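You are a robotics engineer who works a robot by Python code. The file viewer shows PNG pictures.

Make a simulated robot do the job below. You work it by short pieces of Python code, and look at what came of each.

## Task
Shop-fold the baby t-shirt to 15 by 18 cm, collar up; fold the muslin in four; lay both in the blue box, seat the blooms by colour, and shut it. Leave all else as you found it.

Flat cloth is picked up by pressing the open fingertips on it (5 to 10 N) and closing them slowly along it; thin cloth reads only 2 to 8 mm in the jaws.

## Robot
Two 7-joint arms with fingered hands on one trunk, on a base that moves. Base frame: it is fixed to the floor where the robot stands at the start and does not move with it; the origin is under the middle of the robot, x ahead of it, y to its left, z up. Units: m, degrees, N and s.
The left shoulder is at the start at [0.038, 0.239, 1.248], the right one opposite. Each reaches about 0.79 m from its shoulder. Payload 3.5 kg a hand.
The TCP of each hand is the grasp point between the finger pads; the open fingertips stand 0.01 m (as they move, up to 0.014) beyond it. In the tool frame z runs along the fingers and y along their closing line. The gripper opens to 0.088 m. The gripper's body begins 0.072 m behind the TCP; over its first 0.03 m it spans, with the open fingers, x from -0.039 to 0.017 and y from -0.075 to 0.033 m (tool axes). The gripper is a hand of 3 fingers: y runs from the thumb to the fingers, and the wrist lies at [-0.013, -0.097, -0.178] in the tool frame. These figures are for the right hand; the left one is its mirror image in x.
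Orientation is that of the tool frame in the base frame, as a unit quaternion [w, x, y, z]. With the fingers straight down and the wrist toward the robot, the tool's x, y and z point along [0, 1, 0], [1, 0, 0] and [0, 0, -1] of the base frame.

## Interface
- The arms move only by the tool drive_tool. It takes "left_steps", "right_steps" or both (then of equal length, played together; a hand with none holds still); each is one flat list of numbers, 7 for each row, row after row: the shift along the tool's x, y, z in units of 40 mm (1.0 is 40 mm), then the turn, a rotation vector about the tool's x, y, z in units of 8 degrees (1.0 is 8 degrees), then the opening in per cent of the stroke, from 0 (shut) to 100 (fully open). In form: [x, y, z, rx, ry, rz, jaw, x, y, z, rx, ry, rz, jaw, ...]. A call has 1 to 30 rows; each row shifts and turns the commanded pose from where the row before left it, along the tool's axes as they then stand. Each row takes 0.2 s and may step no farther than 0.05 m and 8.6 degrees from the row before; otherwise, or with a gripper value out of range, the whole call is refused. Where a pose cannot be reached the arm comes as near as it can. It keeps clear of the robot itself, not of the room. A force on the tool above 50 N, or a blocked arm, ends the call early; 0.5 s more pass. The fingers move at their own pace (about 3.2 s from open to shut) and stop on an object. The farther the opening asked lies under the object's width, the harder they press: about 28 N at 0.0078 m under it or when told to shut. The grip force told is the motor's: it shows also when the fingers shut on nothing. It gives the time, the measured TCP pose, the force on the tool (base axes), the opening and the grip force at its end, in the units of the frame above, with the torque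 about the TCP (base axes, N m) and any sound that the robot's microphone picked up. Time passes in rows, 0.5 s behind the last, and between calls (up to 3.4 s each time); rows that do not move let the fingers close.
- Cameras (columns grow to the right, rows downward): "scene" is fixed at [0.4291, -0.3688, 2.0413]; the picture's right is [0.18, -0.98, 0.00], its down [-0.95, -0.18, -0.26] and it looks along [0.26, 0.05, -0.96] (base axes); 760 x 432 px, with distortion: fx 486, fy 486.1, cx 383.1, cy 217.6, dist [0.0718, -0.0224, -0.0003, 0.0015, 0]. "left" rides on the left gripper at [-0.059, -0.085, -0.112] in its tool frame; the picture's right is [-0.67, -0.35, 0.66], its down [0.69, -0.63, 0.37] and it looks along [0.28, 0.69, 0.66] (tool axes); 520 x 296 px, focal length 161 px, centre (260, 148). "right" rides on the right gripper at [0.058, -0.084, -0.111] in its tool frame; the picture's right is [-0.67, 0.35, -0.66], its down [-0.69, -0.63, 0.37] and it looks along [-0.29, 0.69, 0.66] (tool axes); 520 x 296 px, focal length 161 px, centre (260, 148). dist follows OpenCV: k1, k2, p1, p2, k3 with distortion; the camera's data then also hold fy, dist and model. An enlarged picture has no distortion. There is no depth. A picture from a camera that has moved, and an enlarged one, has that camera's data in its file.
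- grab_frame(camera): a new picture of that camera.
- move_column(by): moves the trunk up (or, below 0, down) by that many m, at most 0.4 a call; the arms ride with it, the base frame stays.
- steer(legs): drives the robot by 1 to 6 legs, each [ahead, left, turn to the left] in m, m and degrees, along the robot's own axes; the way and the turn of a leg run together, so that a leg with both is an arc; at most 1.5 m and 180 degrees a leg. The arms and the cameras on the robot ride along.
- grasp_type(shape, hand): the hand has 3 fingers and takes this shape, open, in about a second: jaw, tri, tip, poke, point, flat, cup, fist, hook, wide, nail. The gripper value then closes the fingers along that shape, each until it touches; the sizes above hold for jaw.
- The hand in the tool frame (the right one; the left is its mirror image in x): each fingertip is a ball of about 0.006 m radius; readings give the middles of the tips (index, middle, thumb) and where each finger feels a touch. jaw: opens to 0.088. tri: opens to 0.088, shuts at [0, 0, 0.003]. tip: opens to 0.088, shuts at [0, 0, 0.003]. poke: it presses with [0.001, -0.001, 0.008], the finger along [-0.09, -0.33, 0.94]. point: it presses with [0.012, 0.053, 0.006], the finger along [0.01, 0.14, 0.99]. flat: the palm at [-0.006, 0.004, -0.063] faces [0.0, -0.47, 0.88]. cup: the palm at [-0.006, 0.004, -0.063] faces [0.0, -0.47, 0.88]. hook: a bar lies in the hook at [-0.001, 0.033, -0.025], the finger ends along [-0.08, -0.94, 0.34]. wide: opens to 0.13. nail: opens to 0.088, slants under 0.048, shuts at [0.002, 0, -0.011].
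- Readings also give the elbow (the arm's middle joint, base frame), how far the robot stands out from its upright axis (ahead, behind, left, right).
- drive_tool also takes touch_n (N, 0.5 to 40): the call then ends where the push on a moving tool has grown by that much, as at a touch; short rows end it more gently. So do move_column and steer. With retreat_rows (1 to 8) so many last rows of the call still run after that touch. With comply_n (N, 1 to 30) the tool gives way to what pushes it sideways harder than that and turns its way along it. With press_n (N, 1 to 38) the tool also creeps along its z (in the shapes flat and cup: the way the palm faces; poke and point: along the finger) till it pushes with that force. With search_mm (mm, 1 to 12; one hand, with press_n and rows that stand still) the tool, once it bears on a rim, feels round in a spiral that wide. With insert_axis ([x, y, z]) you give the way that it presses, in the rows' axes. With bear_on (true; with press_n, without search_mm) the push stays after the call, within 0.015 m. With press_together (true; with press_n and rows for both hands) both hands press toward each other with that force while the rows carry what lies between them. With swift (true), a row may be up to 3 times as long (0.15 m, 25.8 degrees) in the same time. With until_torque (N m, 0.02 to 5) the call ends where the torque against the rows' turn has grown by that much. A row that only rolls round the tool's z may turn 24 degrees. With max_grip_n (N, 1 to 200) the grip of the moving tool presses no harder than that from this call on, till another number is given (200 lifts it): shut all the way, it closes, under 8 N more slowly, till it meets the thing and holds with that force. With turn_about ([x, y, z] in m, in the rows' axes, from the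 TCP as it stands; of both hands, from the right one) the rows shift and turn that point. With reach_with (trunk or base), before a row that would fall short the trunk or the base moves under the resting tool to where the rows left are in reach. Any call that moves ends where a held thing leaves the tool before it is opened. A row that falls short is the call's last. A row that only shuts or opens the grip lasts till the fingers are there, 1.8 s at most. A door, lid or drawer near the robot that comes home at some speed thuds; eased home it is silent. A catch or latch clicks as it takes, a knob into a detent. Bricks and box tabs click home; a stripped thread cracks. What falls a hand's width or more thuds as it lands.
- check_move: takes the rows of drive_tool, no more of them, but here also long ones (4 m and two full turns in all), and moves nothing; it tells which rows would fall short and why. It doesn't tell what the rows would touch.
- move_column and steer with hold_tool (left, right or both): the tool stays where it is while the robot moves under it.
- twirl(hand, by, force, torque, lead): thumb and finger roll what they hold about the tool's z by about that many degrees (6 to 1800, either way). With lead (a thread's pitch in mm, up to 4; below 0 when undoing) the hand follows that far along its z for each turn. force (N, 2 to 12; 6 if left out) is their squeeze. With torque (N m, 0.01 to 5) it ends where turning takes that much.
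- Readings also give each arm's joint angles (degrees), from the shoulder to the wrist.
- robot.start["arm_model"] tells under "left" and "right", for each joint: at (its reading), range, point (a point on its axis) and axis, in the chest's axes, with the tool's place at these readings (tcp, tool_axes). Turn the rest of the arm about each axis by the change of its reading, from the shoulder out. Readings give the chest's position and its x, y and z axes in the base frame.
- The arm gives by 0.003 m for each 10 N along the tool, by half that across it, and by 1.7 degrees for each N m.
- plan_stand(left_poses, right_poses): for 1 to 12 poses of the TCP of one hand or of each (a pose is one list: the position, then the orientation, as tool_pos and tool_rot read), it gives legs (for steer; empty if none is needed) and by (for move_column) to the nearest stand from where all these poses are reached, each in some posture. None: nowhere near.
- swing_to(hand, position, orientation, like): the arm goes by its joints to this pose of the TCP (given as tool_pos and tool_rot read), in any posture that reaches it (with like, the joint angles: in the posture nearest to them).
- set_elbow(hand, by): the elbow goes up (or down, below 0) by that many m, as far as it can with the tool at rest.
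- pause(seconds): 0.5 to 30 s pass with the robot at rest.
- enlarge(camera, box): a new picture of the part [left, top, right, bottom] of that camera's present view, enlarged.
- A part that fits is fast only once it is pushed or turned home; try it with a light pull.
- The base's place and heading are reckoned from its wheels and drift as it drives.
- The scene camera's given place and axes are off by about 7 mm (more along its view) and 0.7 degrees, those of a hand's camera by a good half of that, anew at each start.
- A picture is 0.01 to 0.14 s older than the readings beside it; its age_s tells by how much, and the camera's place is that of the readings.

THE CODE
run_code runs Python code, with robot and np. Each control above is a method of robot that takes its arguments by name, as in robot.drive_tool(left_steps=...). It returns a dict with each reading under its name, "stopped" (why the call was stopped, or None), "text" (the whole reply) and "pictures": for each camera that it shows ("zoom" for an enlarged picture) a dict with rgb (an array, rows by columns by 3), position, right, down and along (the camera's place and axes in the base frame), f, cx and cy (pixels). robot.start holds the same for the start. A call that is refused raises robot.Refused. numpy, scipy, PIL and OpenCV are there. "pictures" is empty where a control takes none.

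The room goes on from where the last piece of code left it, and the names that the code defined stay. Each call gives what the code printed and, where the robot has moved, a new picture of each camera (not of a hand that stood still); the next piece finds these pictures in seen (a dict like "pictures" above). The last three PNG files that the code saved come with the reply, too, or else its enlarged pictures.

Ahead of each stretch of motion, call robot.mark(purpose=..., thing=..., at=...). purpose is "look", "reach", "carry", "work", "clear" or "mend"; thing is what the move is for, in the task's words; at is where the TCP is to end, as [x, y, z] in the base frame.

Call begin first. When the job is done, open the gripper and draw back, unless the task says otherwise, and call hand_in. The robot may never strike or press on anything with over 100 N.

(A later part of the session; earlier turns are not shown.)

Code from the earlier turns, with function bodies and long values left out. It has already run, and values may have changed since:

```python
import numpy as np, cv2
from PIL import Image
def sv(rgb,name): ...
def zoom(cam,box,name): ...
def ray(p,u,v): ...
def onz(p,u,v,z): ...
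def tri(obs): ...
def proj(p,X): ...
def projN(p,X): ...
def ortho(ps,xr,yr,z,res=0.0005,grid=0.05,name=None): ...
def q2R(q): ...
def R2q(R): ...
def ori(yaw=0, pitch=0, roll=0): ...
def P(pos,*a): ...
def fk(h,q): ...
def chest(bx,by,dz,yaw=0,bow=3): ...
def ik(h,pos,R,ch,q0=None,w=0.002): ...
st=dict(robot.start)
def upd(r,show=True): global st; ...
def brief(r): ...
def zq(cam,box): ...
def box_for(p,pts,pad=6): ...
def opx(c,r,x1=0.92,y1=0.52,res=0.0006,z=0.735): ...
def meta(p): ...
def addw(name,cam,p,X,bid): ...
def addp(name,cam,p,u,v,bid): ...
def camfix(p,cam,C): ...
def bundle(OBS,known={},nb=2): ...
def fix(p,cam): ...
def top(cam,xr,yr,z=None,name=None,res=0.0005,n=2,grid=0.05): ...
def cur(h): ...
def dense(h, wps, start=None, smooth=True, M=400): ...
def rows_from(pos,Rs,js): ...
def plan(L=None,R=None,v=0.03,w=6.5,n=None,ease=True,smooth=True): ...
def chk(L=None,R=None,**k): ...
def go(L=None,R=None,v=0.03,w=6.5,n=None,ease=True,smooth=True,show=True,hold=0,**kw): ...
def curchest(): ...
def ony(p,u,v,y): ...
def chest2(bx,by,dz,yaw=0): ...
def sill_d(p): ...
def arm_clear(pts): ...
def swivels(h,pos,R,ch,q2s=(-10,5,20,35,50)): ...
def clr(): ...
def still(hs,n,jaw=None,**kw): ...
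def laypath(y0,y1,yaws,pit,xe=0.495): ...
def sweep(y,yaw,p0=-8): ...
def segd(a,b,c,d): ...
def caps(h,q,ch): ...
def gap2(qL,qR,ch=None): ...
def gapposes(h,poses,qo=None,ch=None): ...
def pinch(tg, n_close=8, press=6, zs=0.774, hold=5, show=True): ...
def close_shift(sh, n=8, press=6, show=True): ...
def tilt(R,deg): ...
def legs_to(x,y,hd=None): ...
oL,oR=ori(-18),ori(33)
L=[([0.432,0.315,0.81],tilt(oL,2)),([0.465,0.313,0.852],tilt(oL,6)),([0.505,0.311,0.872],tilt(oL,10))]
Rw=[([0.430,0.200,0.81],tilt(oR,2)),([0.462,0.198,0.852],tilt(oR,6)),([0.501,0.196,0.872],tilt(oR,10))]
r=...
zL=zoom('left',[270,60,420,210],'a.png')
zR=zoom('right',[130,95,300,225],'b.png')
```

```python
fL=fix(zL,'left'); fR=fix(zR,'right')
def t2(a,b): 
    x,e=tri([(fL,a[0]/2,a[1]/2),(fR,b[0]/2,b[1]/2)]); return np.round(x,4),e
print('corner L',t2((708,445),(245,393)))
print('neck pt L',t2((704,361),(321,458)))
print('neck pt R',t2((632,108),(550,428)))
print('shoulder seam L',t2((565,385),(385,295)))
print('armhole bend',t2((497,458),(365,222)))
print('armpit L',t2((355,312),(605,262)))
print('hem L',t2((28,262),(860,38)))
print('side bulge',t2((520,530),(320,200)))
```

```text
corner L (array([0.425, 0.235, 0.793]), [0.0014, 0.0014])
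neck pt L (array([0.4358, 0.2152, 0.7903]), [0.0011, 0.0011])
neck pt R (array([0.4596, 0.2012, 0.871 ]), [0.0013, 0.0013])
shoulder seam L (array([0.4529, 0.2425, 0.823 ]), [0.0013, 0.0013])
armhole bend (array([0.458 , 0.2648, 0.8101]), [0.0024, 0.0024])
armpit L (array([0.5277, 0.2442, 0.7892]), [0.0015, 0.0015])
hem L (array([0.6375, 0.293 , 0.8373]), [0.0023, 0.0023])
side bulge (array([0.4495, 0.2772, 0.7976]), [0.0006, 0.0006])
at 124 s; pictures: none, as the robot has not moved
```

```python
robot.mark(purpose='mend',thing='baby t-shirt',at=[0.42,0.29,0.775])
Rw=[([0.462,0.180,0.848],tilt(ori(35),6)),([0.432,0.168,0.812],tilt(ori(37),2)),([0.421,0.165,0.783],ori(38))]
L=[([0.46,0.305,0.85],tilt(ori(-15),5),25),([0.425,0.295,0.825],ori(-14),42)]
r=chk(L=L,R=Rw)
if 'every row' in r['text']:
    r=go(L=L,R=Rw,v=0.016); clr()
    _=top('left',(0.36,0.60),(0.10,0.38),name='a.png',res=0.0003,n=2,z=0.765)
    _=top('right',(0.36,0.60),(0.10,0.38),name='b.png',res=0.0003,n=2,z=0.765)
    _=top('scene',(0.36,0.80),(0.08,0.42),name='c.png',res=0.0005,z=0.765)
```

```text
6 rows; every row is in reach
left fingertips at the last pose, as now bent (base frame): [[0.428, 0.287, 0.821], [0.433, 0.303, 0.822], [0.424, 0.297, 0.826]]
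right fingertips at the last pose, as now bent (base frame): [[0.423, 0.175, 0.78], [0.432, 0.163, 0.78], [0.419, 0.164, 0.782]]
t 127.0 stopped: None
  left [0.4245, 0.2948, 0.825] F [1.5, 1.3, 1.0] gap 0.0354 grip 0.1 elb [0.067, 0.4299, 0.96] q [-1.1, 20.7, -26.5, 118.0, 34.4, -80.2, 31.5]
  right [0.4204, 0.1651, 0.7835] F [1.0, 2.7, 0.4] gap 0.0027 grip 28.4 elb [0.321, -0.189, 0.989] q [26.4, 22.7, -69.0, 104.2, 22.3, -78.6, 77.1]
   left_fingertips : [[-0.0049, 0.0237, 0.0045], [0.0093, 0.0233, 0.0041], [0.0001, -0.0247, 0.0027]]
   right_fingertips : [[0.0062, 0.0078, 0.0027], [-0.0091, 0.0069, 0.0031], [-0.0001, -0.0017, 0.0019]]
   left joints allow a turn about the tool's z of : [280.0, -40.0]
   right joints allow a turn about the tool's z of : [60.0, -60.0]
   trunk travel left (down, up) : [-0.324, 0.13]
   robot x, y, heading : [0.0975, 0.0975, 10.6]
   chest position : [0.0853, 0.0928, 1.2485]
   stops so far : 1
  left arm clearance sill/window [0.084 0.179]
at 129 s; pictures: scene, right, left, a.png, b.png, c.png
```

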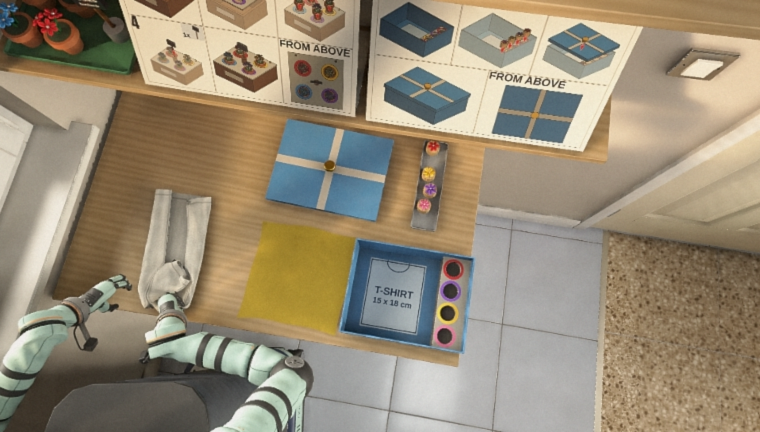

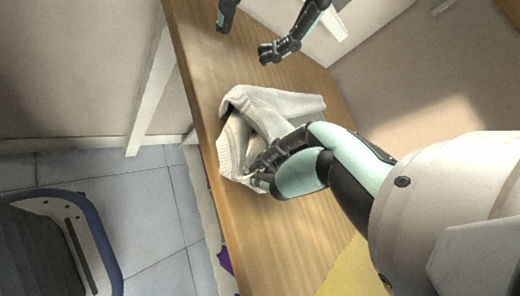

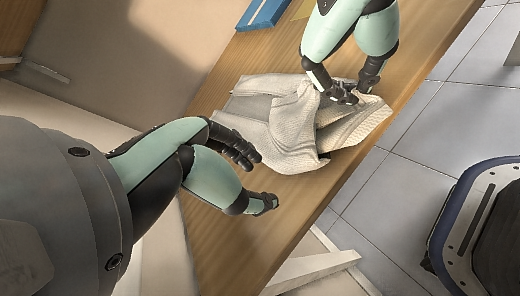

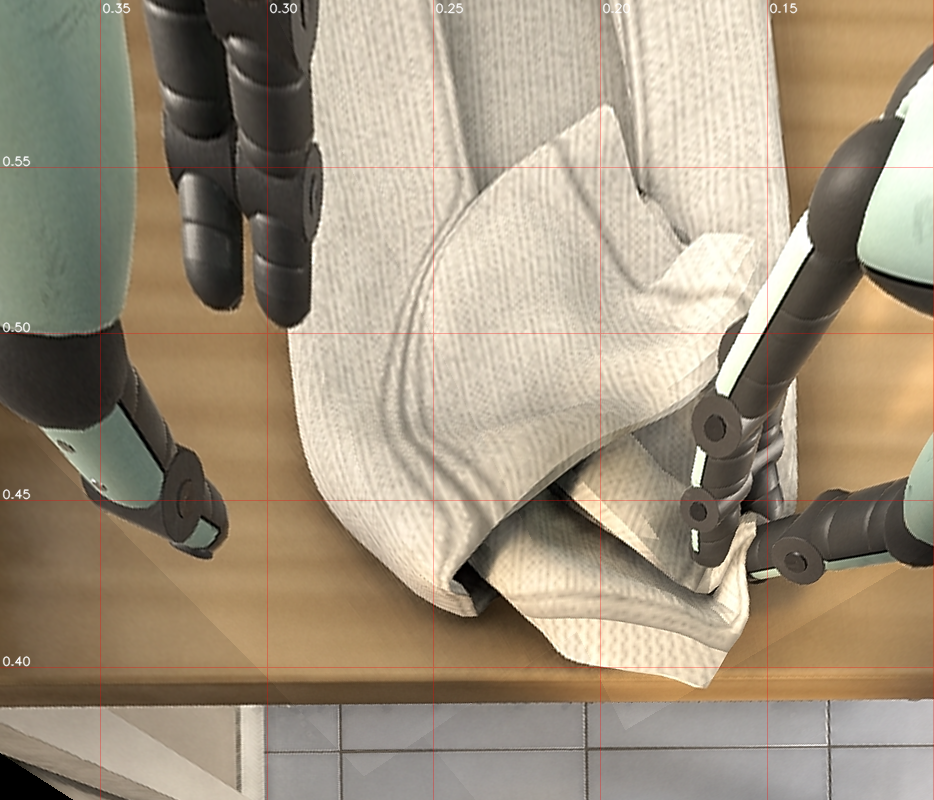

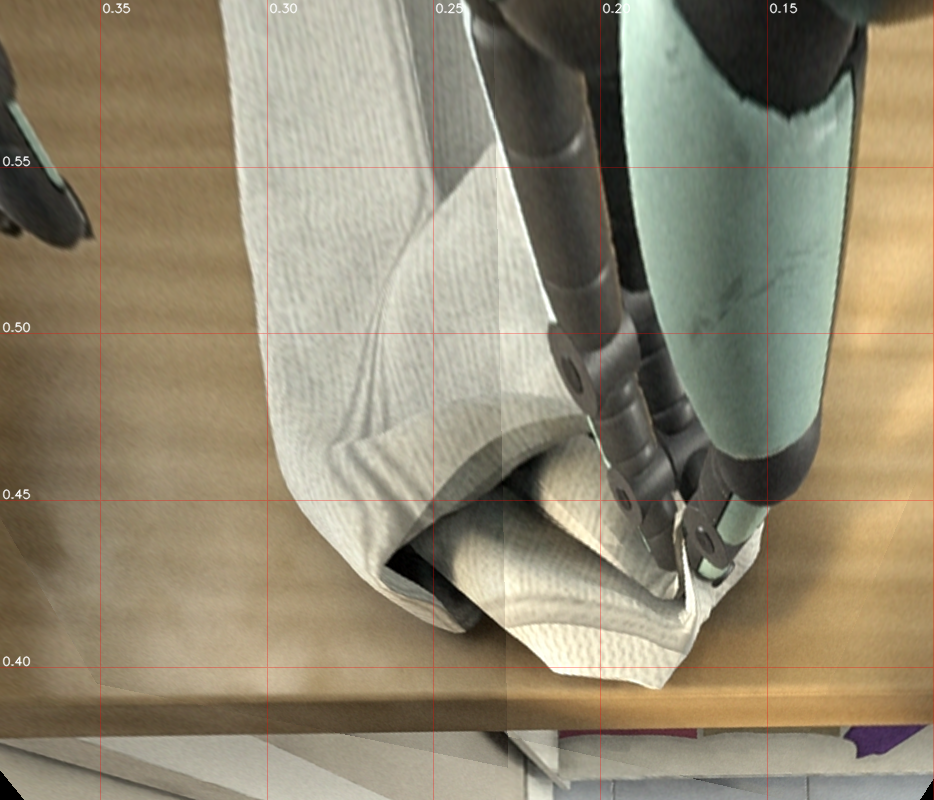

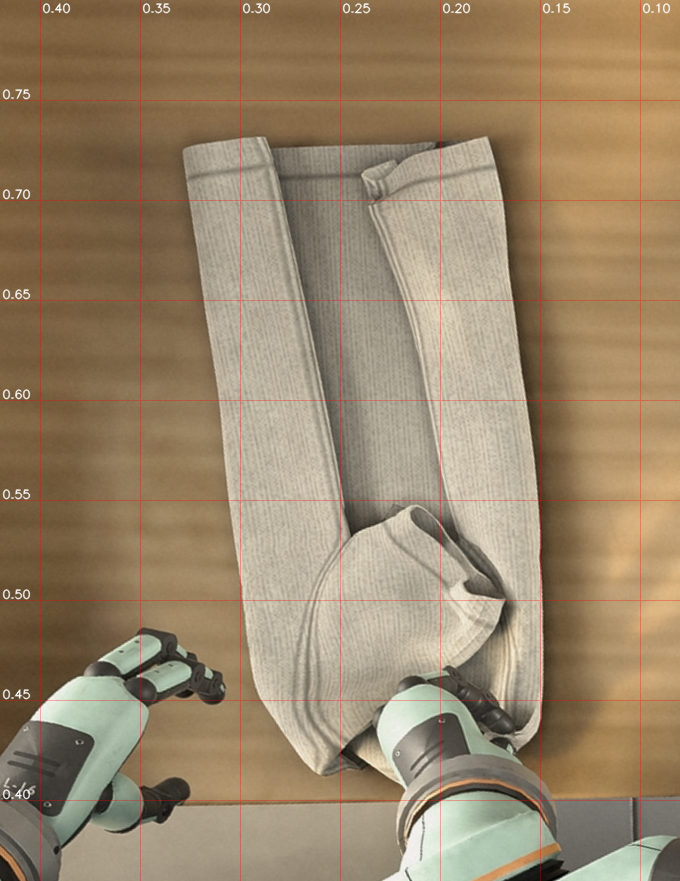

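```python
ch=curchest(); oL=ori(-34)
qL=ik('left',[0.444,0.276,0.772],oL,ch,q0=st['left_joint angles'])[0]; print('gap',gap2(qL,st['right_joint angles']))
L=[([0.442,0.279,0.80],oL,42),([0.443,0.278,0.777],oL,42)]
r=chk(L=L)
if 'every row' in r['text']:
    robot.mark(purpose='mend',thing='baby t-shirt',at=[0.443,0.278,0.772])
    r=go(L=L,v=0.016,show=False); print(r['stopped']); clr()
    if not r['stopped']:
        r=still(['left'],5,press_n=7,show=False); print(st['left_tool_pos'],st['left_contact_force'],r['stopped'])
        r=close_shift({'left':0.004},n=10,press=7)
        za=zoom('left',[200,70,400,240],'a.png'); Image.open('a.png').resize((1040,592),Image.BICUBIC).save('a.png')
        za=zoom('right',[160,40,340,220],'b.png'); Image.open('b.png').resize((1040,592),Image.BICUBIC).save('b.png')
        _=top('scene',(0.36,0.80),(0.08,0.42),name='c.png',res=0.0005,z=0.765)
```

```text
gap 0.033893333772345303
5 rows; every row is in reach
left fingertips at the last pose, as now bent (base frame): [[0.46, 0.261, 0.773], [0.468, 0.272, 0.773], [0.422, 0.292, 0.775]]
None
  left arm clearance sill/window [0.088 0.147]
[0.4428, 0.2782, 0.7728] [-0.4, -0.2, 3.5] None
t 139.0 stopped: None
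  left [0.4464, 0.2757, 0.7713] F [0.1, 1.2, 6.9] gap 0.0075 grip 27.9 elb [0.111, 0.458, 0.973] q [7.8, 25.7, -33.4, 101.5, 46.6, -63.0, 8.1]
  right [0.42, 0.1644, 0.7835] F [2.2, 1.8, -0.4] gap 0.0027 grip 27.9 elb [0.321, -0.19, 0.989] q [26.4, 22.8, -69.0, 104.2, 22.3, -78.5, 77.1]
   left_fingertips : [[-0.0032, 0.0094, 0.0032], [0.0102, 0.0078, 0.0016], [0.0004, -0.0035, 0.0002]]
   right_fingertips : [[0.0062, 0.0078, 0.0027], [-0.0091, 0.0069, 0.0031], [-0.0001, -0.0017, 0.0019]]
   left joints allow a turn about the tool's z of : [260.0, -50.0]
   trunk travel left (down, up) : [-0.324, 0.13]
   robot x, y, heading : [0.0975, 0.0976, 10.6]
   chest position : [0.0844, 0.0926, 1.2484]
   stops so far : 1
(296, 520, 3)
(296, 520, 3)
at 139 s; pictures: scene, left, a.png, b.png, c.png
```

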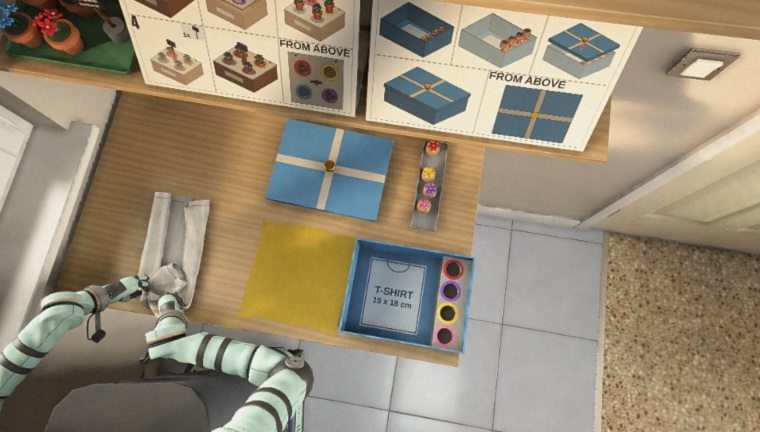

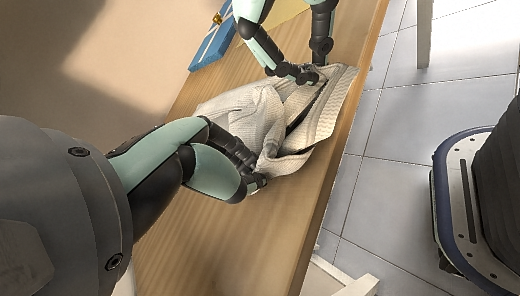

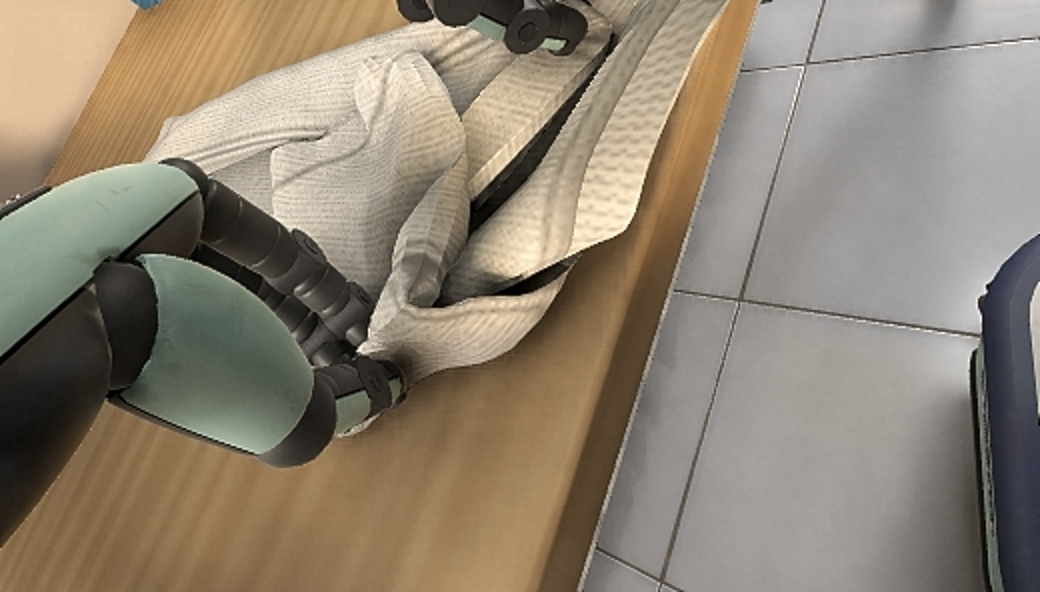

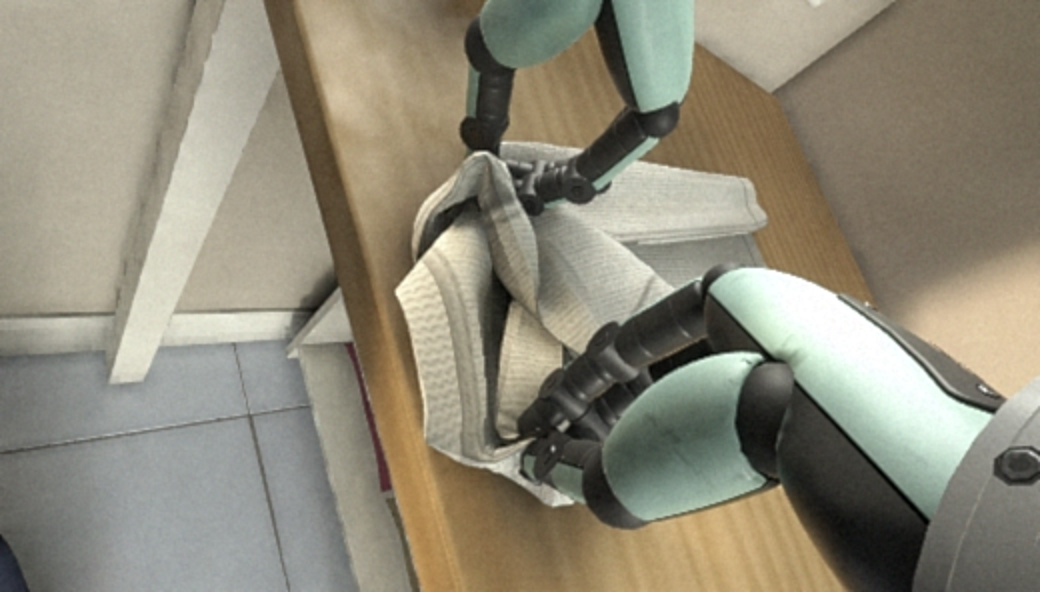

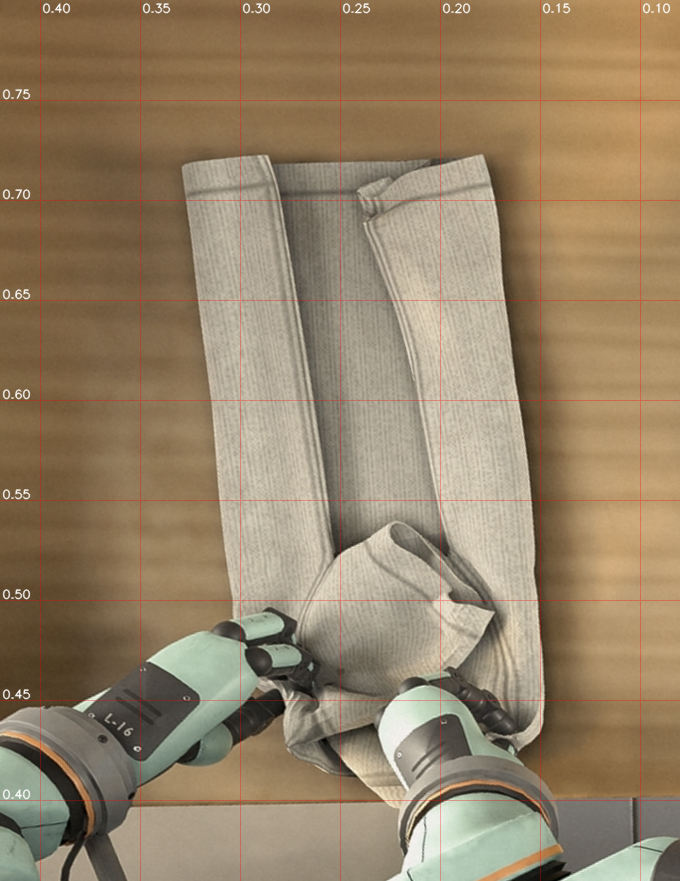

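```python
H0=np.array([0.720,0.254]); a_=np.array([0.9945,0.1045]); n_=np.array([-0.1045,0.9945])
def sp(s,l,z): return [*(H0-s*a_+l*n_),z]
oR=ori(38)
L=[(sp(0.262,0.051,0.80),tilt(ori(-32),2)),(sp(0.24,0.052,0.83),tilt(ori(-30),6)),(sp(0.21,0.052,0.846),tilt(ori(-28),10))]
Rw=[(sp(0.295,-0.058,0.82),tilt(oR,2)),(sp(0.263,-0.058,0.858),tilt(oR,6)),(sp(0.222,-0.058,0.876),tilt(oR,10))]
ch=curchest()
print('gap',[round(gap2(ik('left',l[0],l[1],ch,q0=st['left_joint angles'])[0],ik('right',rr[0],rr[1],ch,q0=st['right_joint angles'])[0]),3) for l,rr in zip(L,Rw)])
r=chk(L=L,R=Rw)
if 'every row' in r['text']:
    robot.mark(purpose='work',thing='baby t-shirt',at=sp(0.022,-0.058,0.795))
    r=go(L=L,R=Rw,v=0.018); clr()
    if not r['stopped']:
        r=upd(robot.steer(legs=legs_to(0.190,0.1055))); clr()
    _=top('scene',(0.36,0.80),(0.08,0.42),name='c.png',res=0.0005,z=0.765)
```

```text
gap [np.float64(0.036), np.float64(0.036), np.float64(0.035)]
6 rows; every row is in reach
left fingertips at the last pose, as now bent (base frame): [[0.511, 0.276, 0.839], [0.517, 0.289, 0.839], [0.503, 0.285, 0.843]]
right fingertips at the last pose, as now bent (base frame): [[0.508, 0.183, 0.873], [0.516, 0.171, 0.871], [0.504, 0.172, 0.875]]
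t 141.6 stopped: None
  left [0.506, 0.2832, 0.8431] F [-1.6, 0.2, -0.5] gap 0.002 grip 28.3 elb [0.197, 0.457, 0.995] q [23.4, 23.7, -29.4, 98.2, 62.0, -88.6, 26.5]
  right [0.5057, 0.1733, 0.8762] F [-0.6, -0.3, -0.4] gap 0.0027 grip 27.8 elb [0.39, -0.174, 1.038] q [40.4, 24.5, -54.8, 101.9, 55.6, -87.4, 68.9]
   left_fingertips : [[-0.0052, 0.0097, 0.0031], [0.01, 0.0053, 0.0018], [-0.0009, -0.0031, 0.0004]]
   right_fingertips : [[0.0062, 0.0078, 0.0027], [-0.0091, 0.0069, 0.0031], [-0.0001, -0.0017, 0.0019]]
   left joints allow a turn about the tool's z of : [130.0, -80.0]
   right joints allow a turn about the tool's z of : [70.0, -140.0]
   trunk travel left (down, up) : [-0.324, 0.13]
   robot x, y, heading : [0.0975, 0.0975, 10.6]
   chest position : [0.0866, 0.093, 1.2489]
   stops so far : 1
  left arm clearance sill/window [0.11  0.152]
t 143.3 stopped: None
  left [0.6003, 0.2914, 0.8433] F [0.6, -0.1, -1.5] gap 0.002 grip 28.4 elb [0.29, 0.466, 0.995] q [23.4, 23.8, -29.3, 98.5, 62.1, -88.7, 26.6]
  right [0.5999, 0.1811, 0.876] F [2.5, -0.5, -0.4] gap 0.0027 grip 27.6 elb [0.483, -0.166, 1.038] q [40.3, 24.5, -54.8, 102.1, 55.5, -87.5, 69.0]
   left_fingertips : [[-0.0052, 0.0097, 0.0031], [0.01, 0.0053, 0.0018], [-0.0009, -0.0031, 0.0004]]
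   right_fingertips : [[0.0062, 0.0078, 0.0027], [-0.0091, 0.0069, 0.0031], [-0.0001, -0.0017, 0.0019]]
   trunk travel left (down, up) : [-0.324, 0.13]
   robot x, y, heading : [0.1933, 0.1004, 10.7]
   chest position : [0.1817, 0.1012, 1.2489]
   stops so far : 1
  left arm clearance sill/window [0.109 0.143]
at 143 s; pictures: scene, right, left, c.png
```

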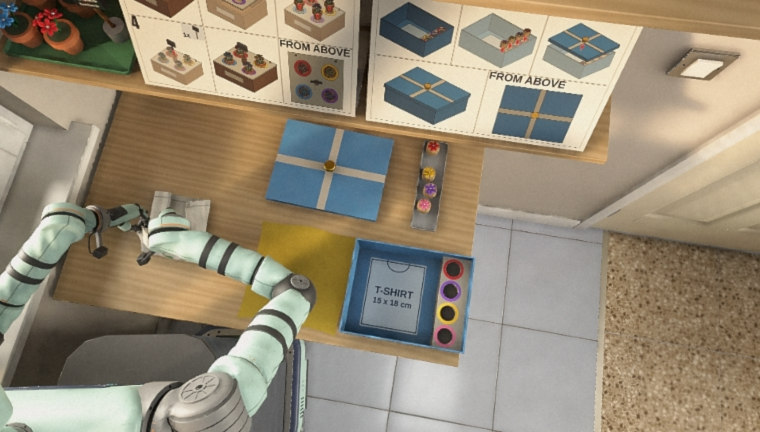

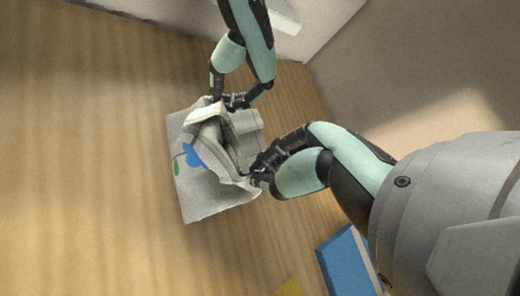

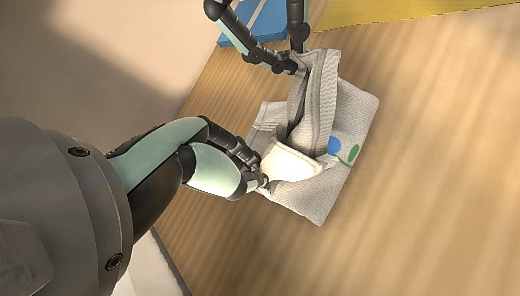

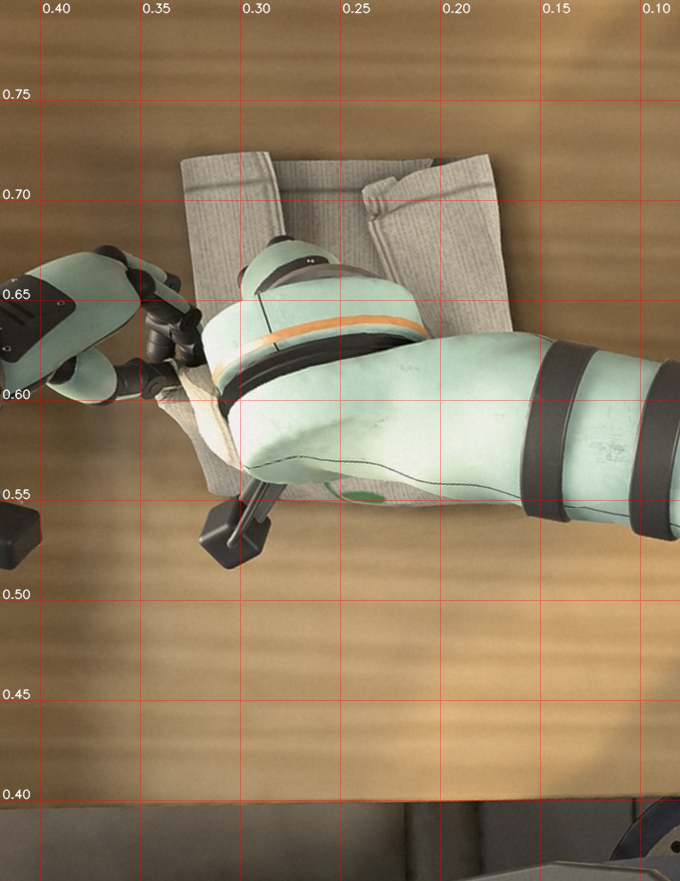

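```python
L2=[(sp(0.09,0.053,0.832),tilt(ori(-24),16)),(sp(0.068,0.054,0.812),tilt(ori(-22),20)),(sp(0.060,0.055,0.797),tilt(ori(-20),24))]
R2=[(sp(0.075,-0.059,0.857),tilt(oR,15)),(sp(0.038,-0.060,0.825),tilt(oR,20)),(sp(0.022,-0.060,0.797),tilt(oR,24))]
ch=curchest()
print('gap',[round(gap2(ik('left',l[0],l[1],ch,q0=st['left_joint angles'])[0],ik('right',rr[0],rr[1],ch,q0=st['right_joint angles'])[0]),3) for l,rr in zip(L2,R2)])
r=chk(L=L2,R=R2)
if 'every row' in r['text']:
    r=go(L=L2,R=R2,v=0.016); clr()
    _=top('left',(0.52,0.78),(0.12,0.38),name='a.png',res=0.0003,n=2,z=0.772)
    _=top('right',(0.52,0.78),(0.12,0.38),name='b.png',res=0.0003,n=2,z=0.772)
    _=top('scene',(0.50,0.80),(0.08,0.42),name='c.png',res=0.0005,z=0.77)
```

```text
gap [np.float64(0.036), np.float64(0.039), np.float64(0.041)]
6 rows; every row is in reach
left fingertips at the last pose, as now bent (base frame): [[0.659, 0.295, 0.792], [0.661, 0.311, 0.792], [0.651, 0.303, 0.798]]
right fingertips at the last pose, as now bent (base frame): [[0.705, 0.202, 0.794], [0.713, 0.19, 0.791], [0.702, 0.191, 0.797]]
t 146.8 stopped: None
  left [0.6545, 0.3034, 0.7968] F [-1.5, 0.2, 0.1] gap 0.002 grip 27.6 elb [0.369, 0.425, 1.026] q [38.4, 15.8, -29.8, 65.4, 64.8, -88.7, 26.5]
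  right [0.7041, 0.192, 0.7972] F [0.7, 0.4, 1.2] gap 0.0026 grip 27.6 elb [0.511, -0.068, 1.072] q [53.5, 9.7, -48.4, 45.0, 75.2, -66.9, 28.1]
   left_fingertips : [[-0.0052, 0.0097, 0.0031], [0.0097, 0.0038, 0.0023], [-0.0009, -0.0031, 0.0004]]
   right_fingertips : [[0.0062, 0.0078, 0.0027], [-0.0091, 0.0069, 0.0031], [-0.0001, -0.0017, 0.0019]]
   left joints allow a turn about the tool's z of : [40.0, -70.0]
   right joints allow a turn about the tool's z of : [50.0, -20.0]
   trunk travel left (down, up) : [-0.324, 0.13]
   robot x, y, heading : [0.193, 0.1003, 10.7]
   chest position : [0.1805, 0.1012, 1.2489]
   stops so far : 1
  left arm clearance sill/window [0.146 0.184]
at 147 s; pictures: scene, right, left, a.png, b.png, c.png
```

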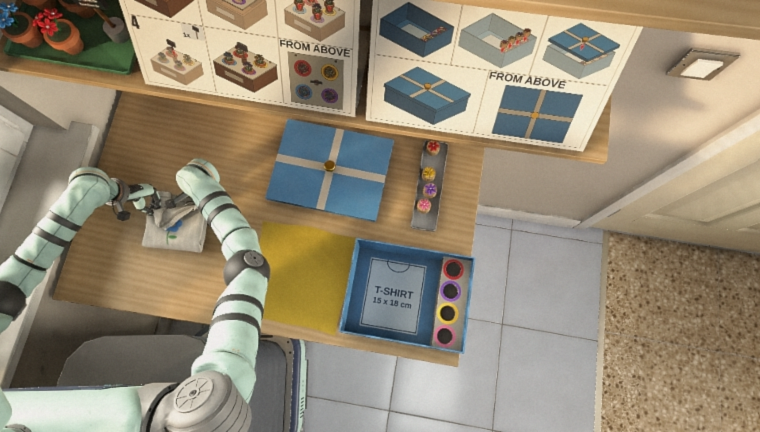

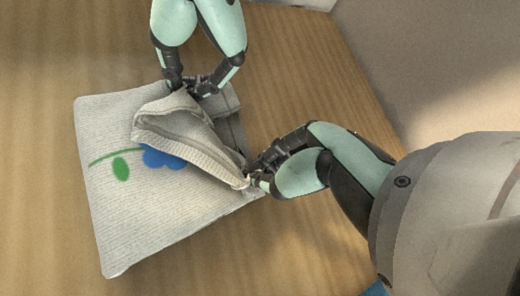

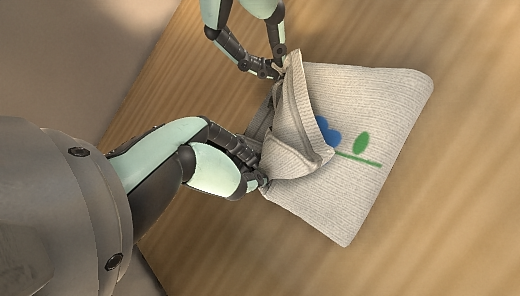

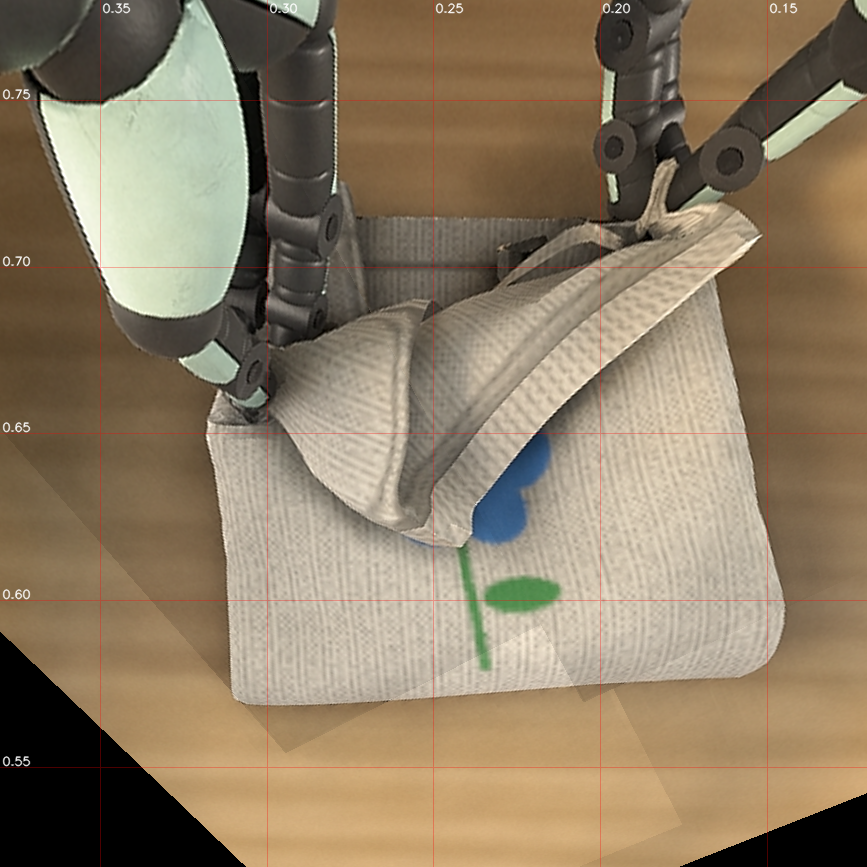

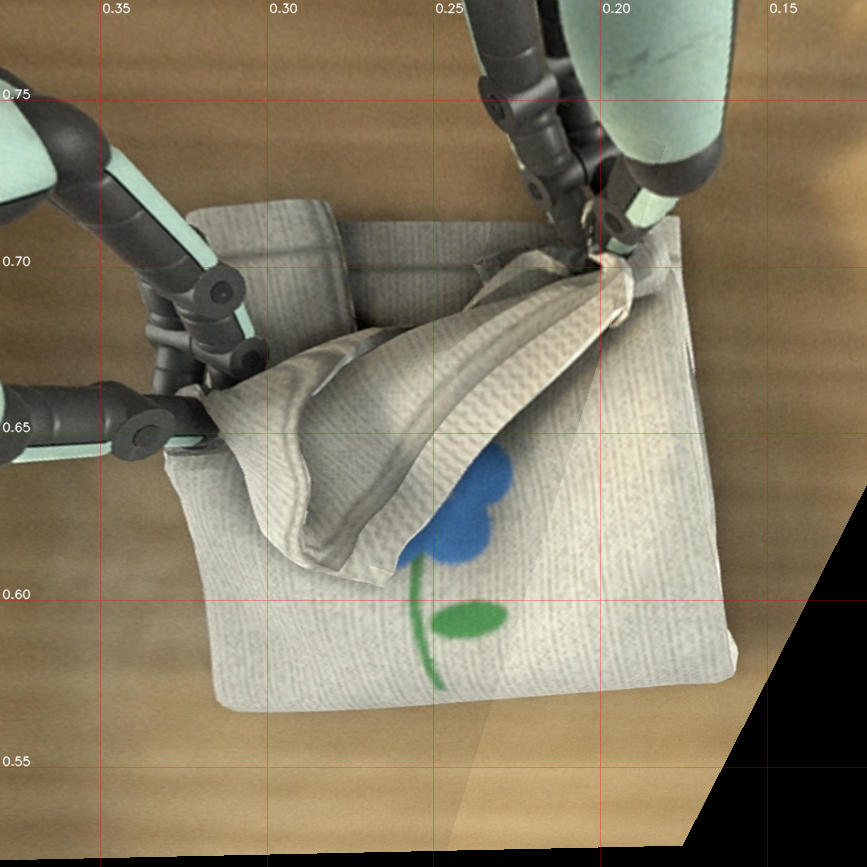

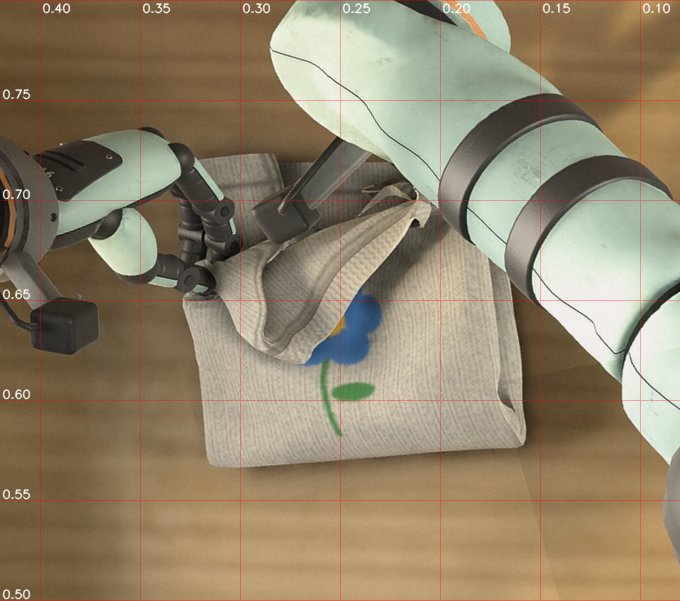

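```python
robot.mark(purpose='clear',thing='baby t-shirt',at=sp(0.028,-0.060,0.789))
oL2=tilt(ori(-20),20); oR2=tilt(oR,18)
L=[(sp(0.066,0.055,0.789),oL2,0,0.35),(sp(0.066,0.055,0.790),tilt(ori(-20),14),32,1)]
Rw=[(sp(0.028,-0.061,0.788),oR2,0,0.35),(sp(0.028,-0.061,0.789),tilt(oR,12),32,1)]
r=go(L=L,R=Rw,n=9,ease=False,smooth=False)
zL=zoom('left',[220,30,450,260],'a.png'); Image.open('a.png').resize((1040,592),Image.BICUBIC).save('a.png')
zR=zoom('right',[60,60,300,290],'b.png'); Image.open('b.png').resize((1040,592),Image.BICUBIC).save('b.png')
_=top('scene',(0.50,0.80),(0.08,0.42),name='c.png',res=0.0004,z=0.77)
```

```text
t 149.1 stopped: None
  left [0.6484, 0.3014, 0.7909] F [0.9, -0.6, -2.7] gap 0.0264 grip 0.0 elb [0.334, 0.438, 1.006] q [31.3, 18.2, -30.9, 75.8, 56.4, -79.5, 24.8]
  right [0.6984, 0.1905, 0.7893] F [1.7, 0.6, 0.0] gap 0.0261 grip 0.1 elb [0.498, -0.101, 1.05] q [47.5, 14.2, -53.3, 60.4, 57.3, -60.8, 39.7]
   left_fingertips : [[-0.0045, 0.0197, 0.0032], [0.0098, 0.0207, 0.003], [0.0002, -0.0199, 0.0035]]
   right_fingertips : [[0.0041, 0.0196, 0.003], [-0.0095, 0.0194, 0.0027], [0.0, -0.0198, 0.0033]]
   left joints allow a turn about the tool's z of : [60.0, -90.0]
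   right joints allow a turn about the tool's z of : [70.0, -40.0]
   trunk travel left (down, up) : [-0.324, 0.13]
   robot x, y, heading : [0.193, 0.1003, 10.7]
   chest position : [0.1802, 0.1011, 1.2489]
   stops so far : 1
(296, 520, 3)
(296, 520, 3)
at 150 s; pictures: scene, right, left, a.png, b.png, c.png
```

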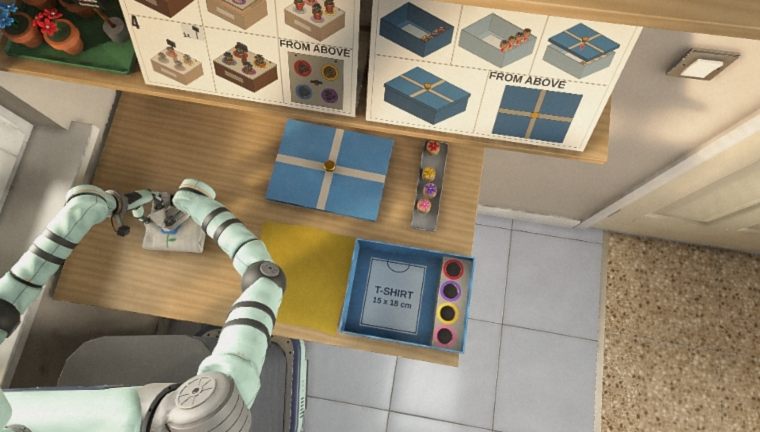

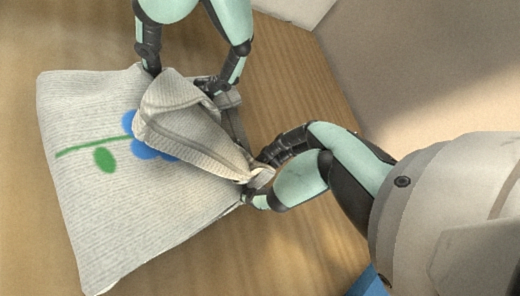

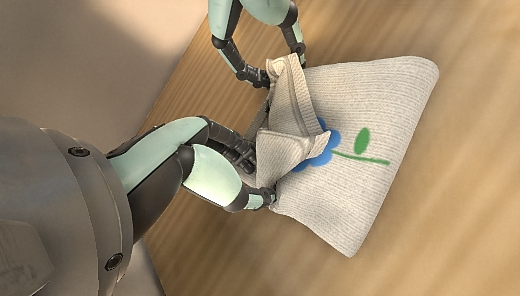

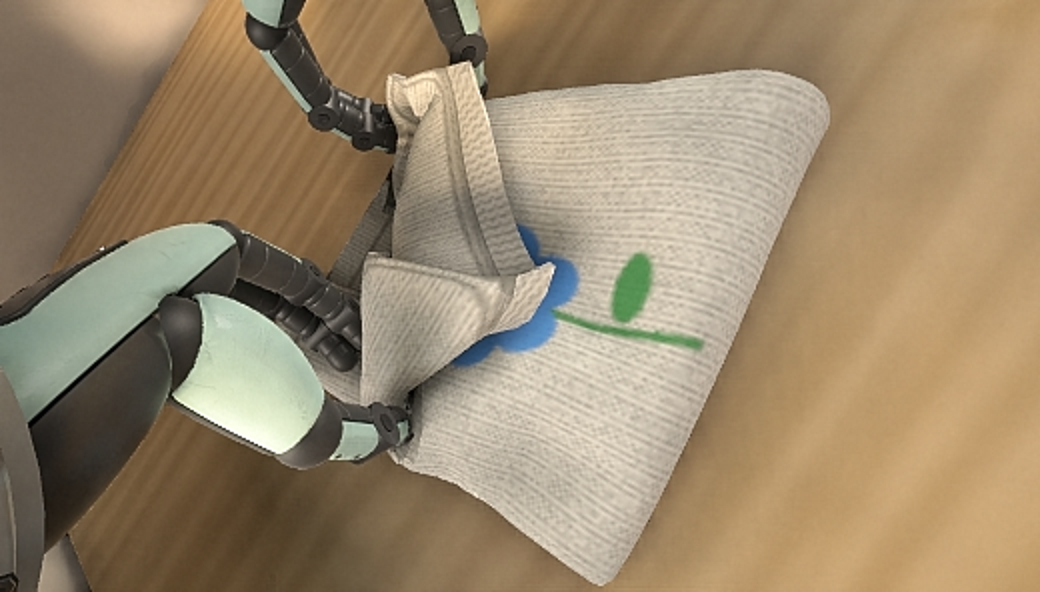

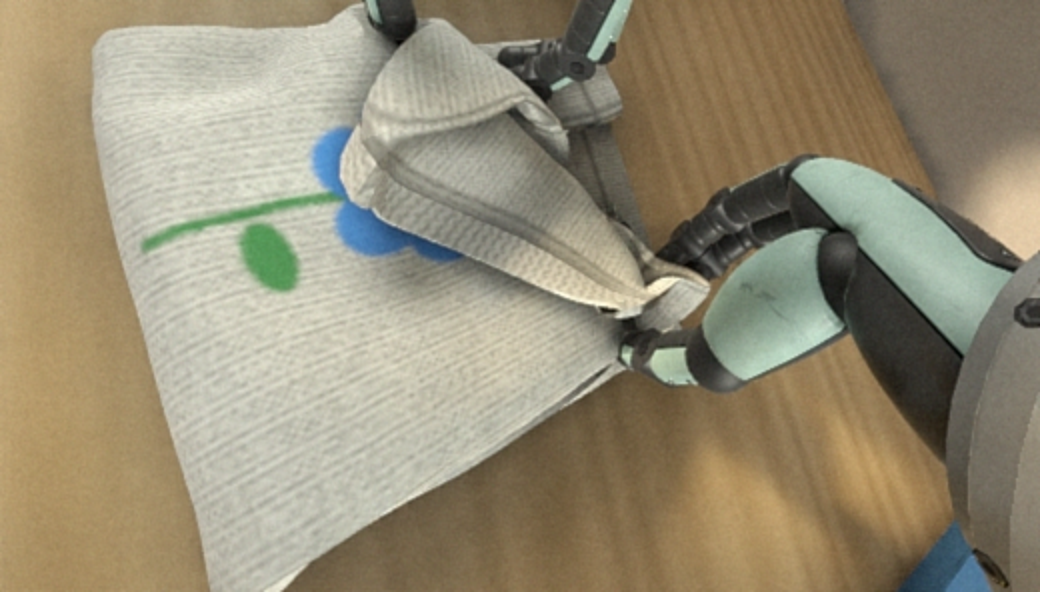

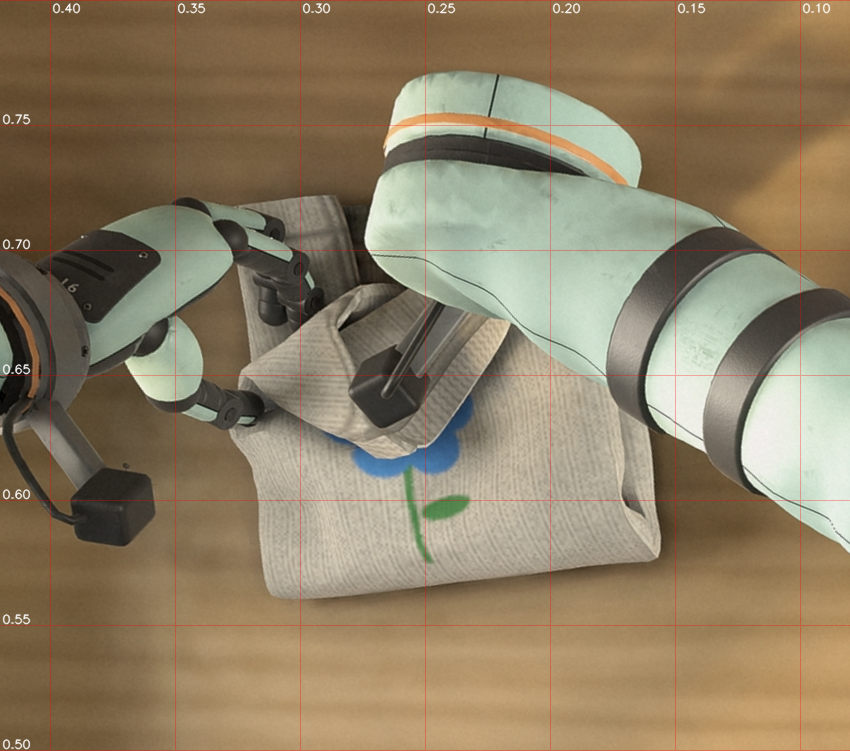

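```python
fL=fix(zL,'left'); fR=fix(zR,'right')
print('neck pt L',t2((553,264),(352,200)))
print('corner L',t2((505,325),(368,125)))
print('neck pt R',t2((470,62),(608,315)))
print('stem end',t2((700,345),(145,248)))
print('stem top',t2((556,313),(338,198)))
print('leaf',t2((632,288),(268,258)))
print('armhole tip',t2((370,255),(520,100)))
```

```text
neck pt L (array([0.6134, 0.2373, 0.8089]), [0.0002, 0.0002])
corner L (array([0.6181, 0.2583, 0.8062]), [0.0015, 0.0015])
neck pt R (array([0.6606, 0.1938, 0.825 ]), [0.0007, 0.0007])
stem end (array([0.576 , 0.238 , 0.7923]), [0.0002, 0.0002])
stem top (array([0.61  , 0.246 , 0.7916]), [0.0001, 0.0001])
leaf (array([0.5955, 0.2312, 0.7943]), [0.0, 0.0])
armhole tip (array([0.6567, 0.2588, 0.8214]), [0.0022, 0.0022])
at 150 s; pictures: none, as the robot has not moved
```

```python
oc=ori(-58)
L=[([0.650,0.301,0.835],tilt(ori(-25),8),38),([0.61,0.255,0.845],tilt(ori(-48),2),52),([0.604,0.234,0.822],oc,55),([0.606,0.234,0.803],oc,55)]
Rw=[([0.70,0.185,0.84],tilt(oR,8),32),([0.68,0.11,0.87],ori(28),32),([0.66,0.04,0.88],ori(20),32)]
Lc=[([0.65,0.246,0.803],oc),([0.69,0.257,0.798],oc),([0.738,0.27,0.787],oc)]
r=chk(L=L+Lc,R=Rw+[([0.66,0.039,0.88],)])
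ch=curchest()
for w in L[1:]+Lc: print([(int(q[1]),np.round(arm_clear(pts),2).tolist()) for q,pts in swivels('left',w[0],w[1],ch,(15,30,45))])
if 'every row' in r['text']:
    robot.mark(purpose='mend',thing='baby t-shirt',at=[0.738,0.27,0.787])
    r=go(L=L,R=Rw,v=0.022); clr()
    zL=zoom('left',[200,30,430,260],'a.png'); Image.open('a.png').resize((1040,592),Image.BICUBIC).save('a.png')
    if not r['stopped']:
        r=go(L=Lc,v=0.013); clr()
    _=top('scene',(0.50,0.80),(0.08,0.42),name='c.png',res=0.0004,z=0.78)
```

```text
18 rows; every row is in reach
left fingertips at the last pose, as now bent (base frame): [[0.744, 0.25, 0.784], [0.756, 0.258, 0.784], [0.727, 0.287, 0.784]]
right fingertips at the last pose, as now bent (base frame): [[0.677, 0.051, 0.877], [0.682, 0.037, 0.877], [0.642, 0.032, 0.877]]
[(14, [0.1, 0.18]), (29, [0.14, 0.12]), (44, [0.19, 0.07])]
[(14, [0.1, 0.19]), (29, [0.14, 0.12]), (41, [0.18, 0.09])]
[(14, [0.11, 0.19]), (29, [0.13, 0.12])]
[(14, [0.12, 0.19]), (29, [0.15, 0.13])]
[(14, [0.14, 0.19]), (29, [0.15, 0.14])]
[(14, [0.14, 0.22])]
t 154.2 stopped: None
  left [0.6061, 0.2335, 0.8026] F [-1.1, 0.0, 0.7] gap 0.0478 grip 0.1 elb [0.307, 0.452, 0.997] q [26.7, 21.5, -37.2, 86.3, 70.2, -70.3, -13.7]
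  right [0.6602, 0.039, 0.8797] F [1.4, 2.2, -2.3] gap 0.0263 grip 0.1 elb [0.441, -0.262, 1.0411] q [28.1, 40.1, -44.5, 112.2, 43.5, -85.8, 74.6]
   left_fingertips : [[-0.0047, 0.0303, 0.0034], [0.0086, 0.0306, 0.0034], [-0.0002, -0.0305, 0.0024]]
   right_fingertips : [[0.0041, 0.0196, 0.003], [-0.0095, 0.0194, 0.0027], [0.0, -0.0198, 0.0033]]
   left joints allow a turn about the tool's z of : [110.0, -70.0]
   right joints allow a turn about the tool's z of : [80.0, -280.0]
   trunk travel left (down, up) : [-0.324, 0.13]
   robot x, y, heading : [0.193, 0.1003, 10.7]
   chest position : [0.1794, 0.1001, 1.249]
   stops so far : 1
  left arm clearance sill/window [0.113 0.158]
(296, 520, 3)
t 158.0 stopped: None
  left [0.7386, 0.2703, 0.7873] F [-0.2, 0.8, -1.3] gap 0.048 grip 0.2 elb [0.43, 0.377, 1.077] q [53.3, 8.0, -27.8, 28.5, 84.7, -61.5, -51.1]
  right [0.66, 0.0385, 0.8792] F [1.2, 2.6, -2.3] gap 0.0263 grip 0.0 elb [0.44, -0.263, 1.041] q [27.9, 40.1, -44.6, 112.3, 43.4, -85.8, 74.6]
   left_fingertips : [[-0.0047, 0.0303, 0.0034], [0.0086, 0.0306, 0.0034], [-0.0002, -0.0305, 0.0024]]
   right_fingertips : [[0.0041, 0.0196, 0.003], [-0.0095, 0.0194, 0.0027], [0.0, -0.0198, 0.0033]]
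   left joints allow a turn about the tool's z of : [0.0, -120.0]
   trunk travel left (down, up) : [-0.324, 0.13]
   robot x, y, heading : [0.193, 0.1003, 10.7]
   chest position : [0.1803, 0.1, 1.2494]
   stops so far : 1
  left arm clearance sill/window [0.137 0.232]
at 158 s; pictures: scene, right, left, a.png, c.png
```

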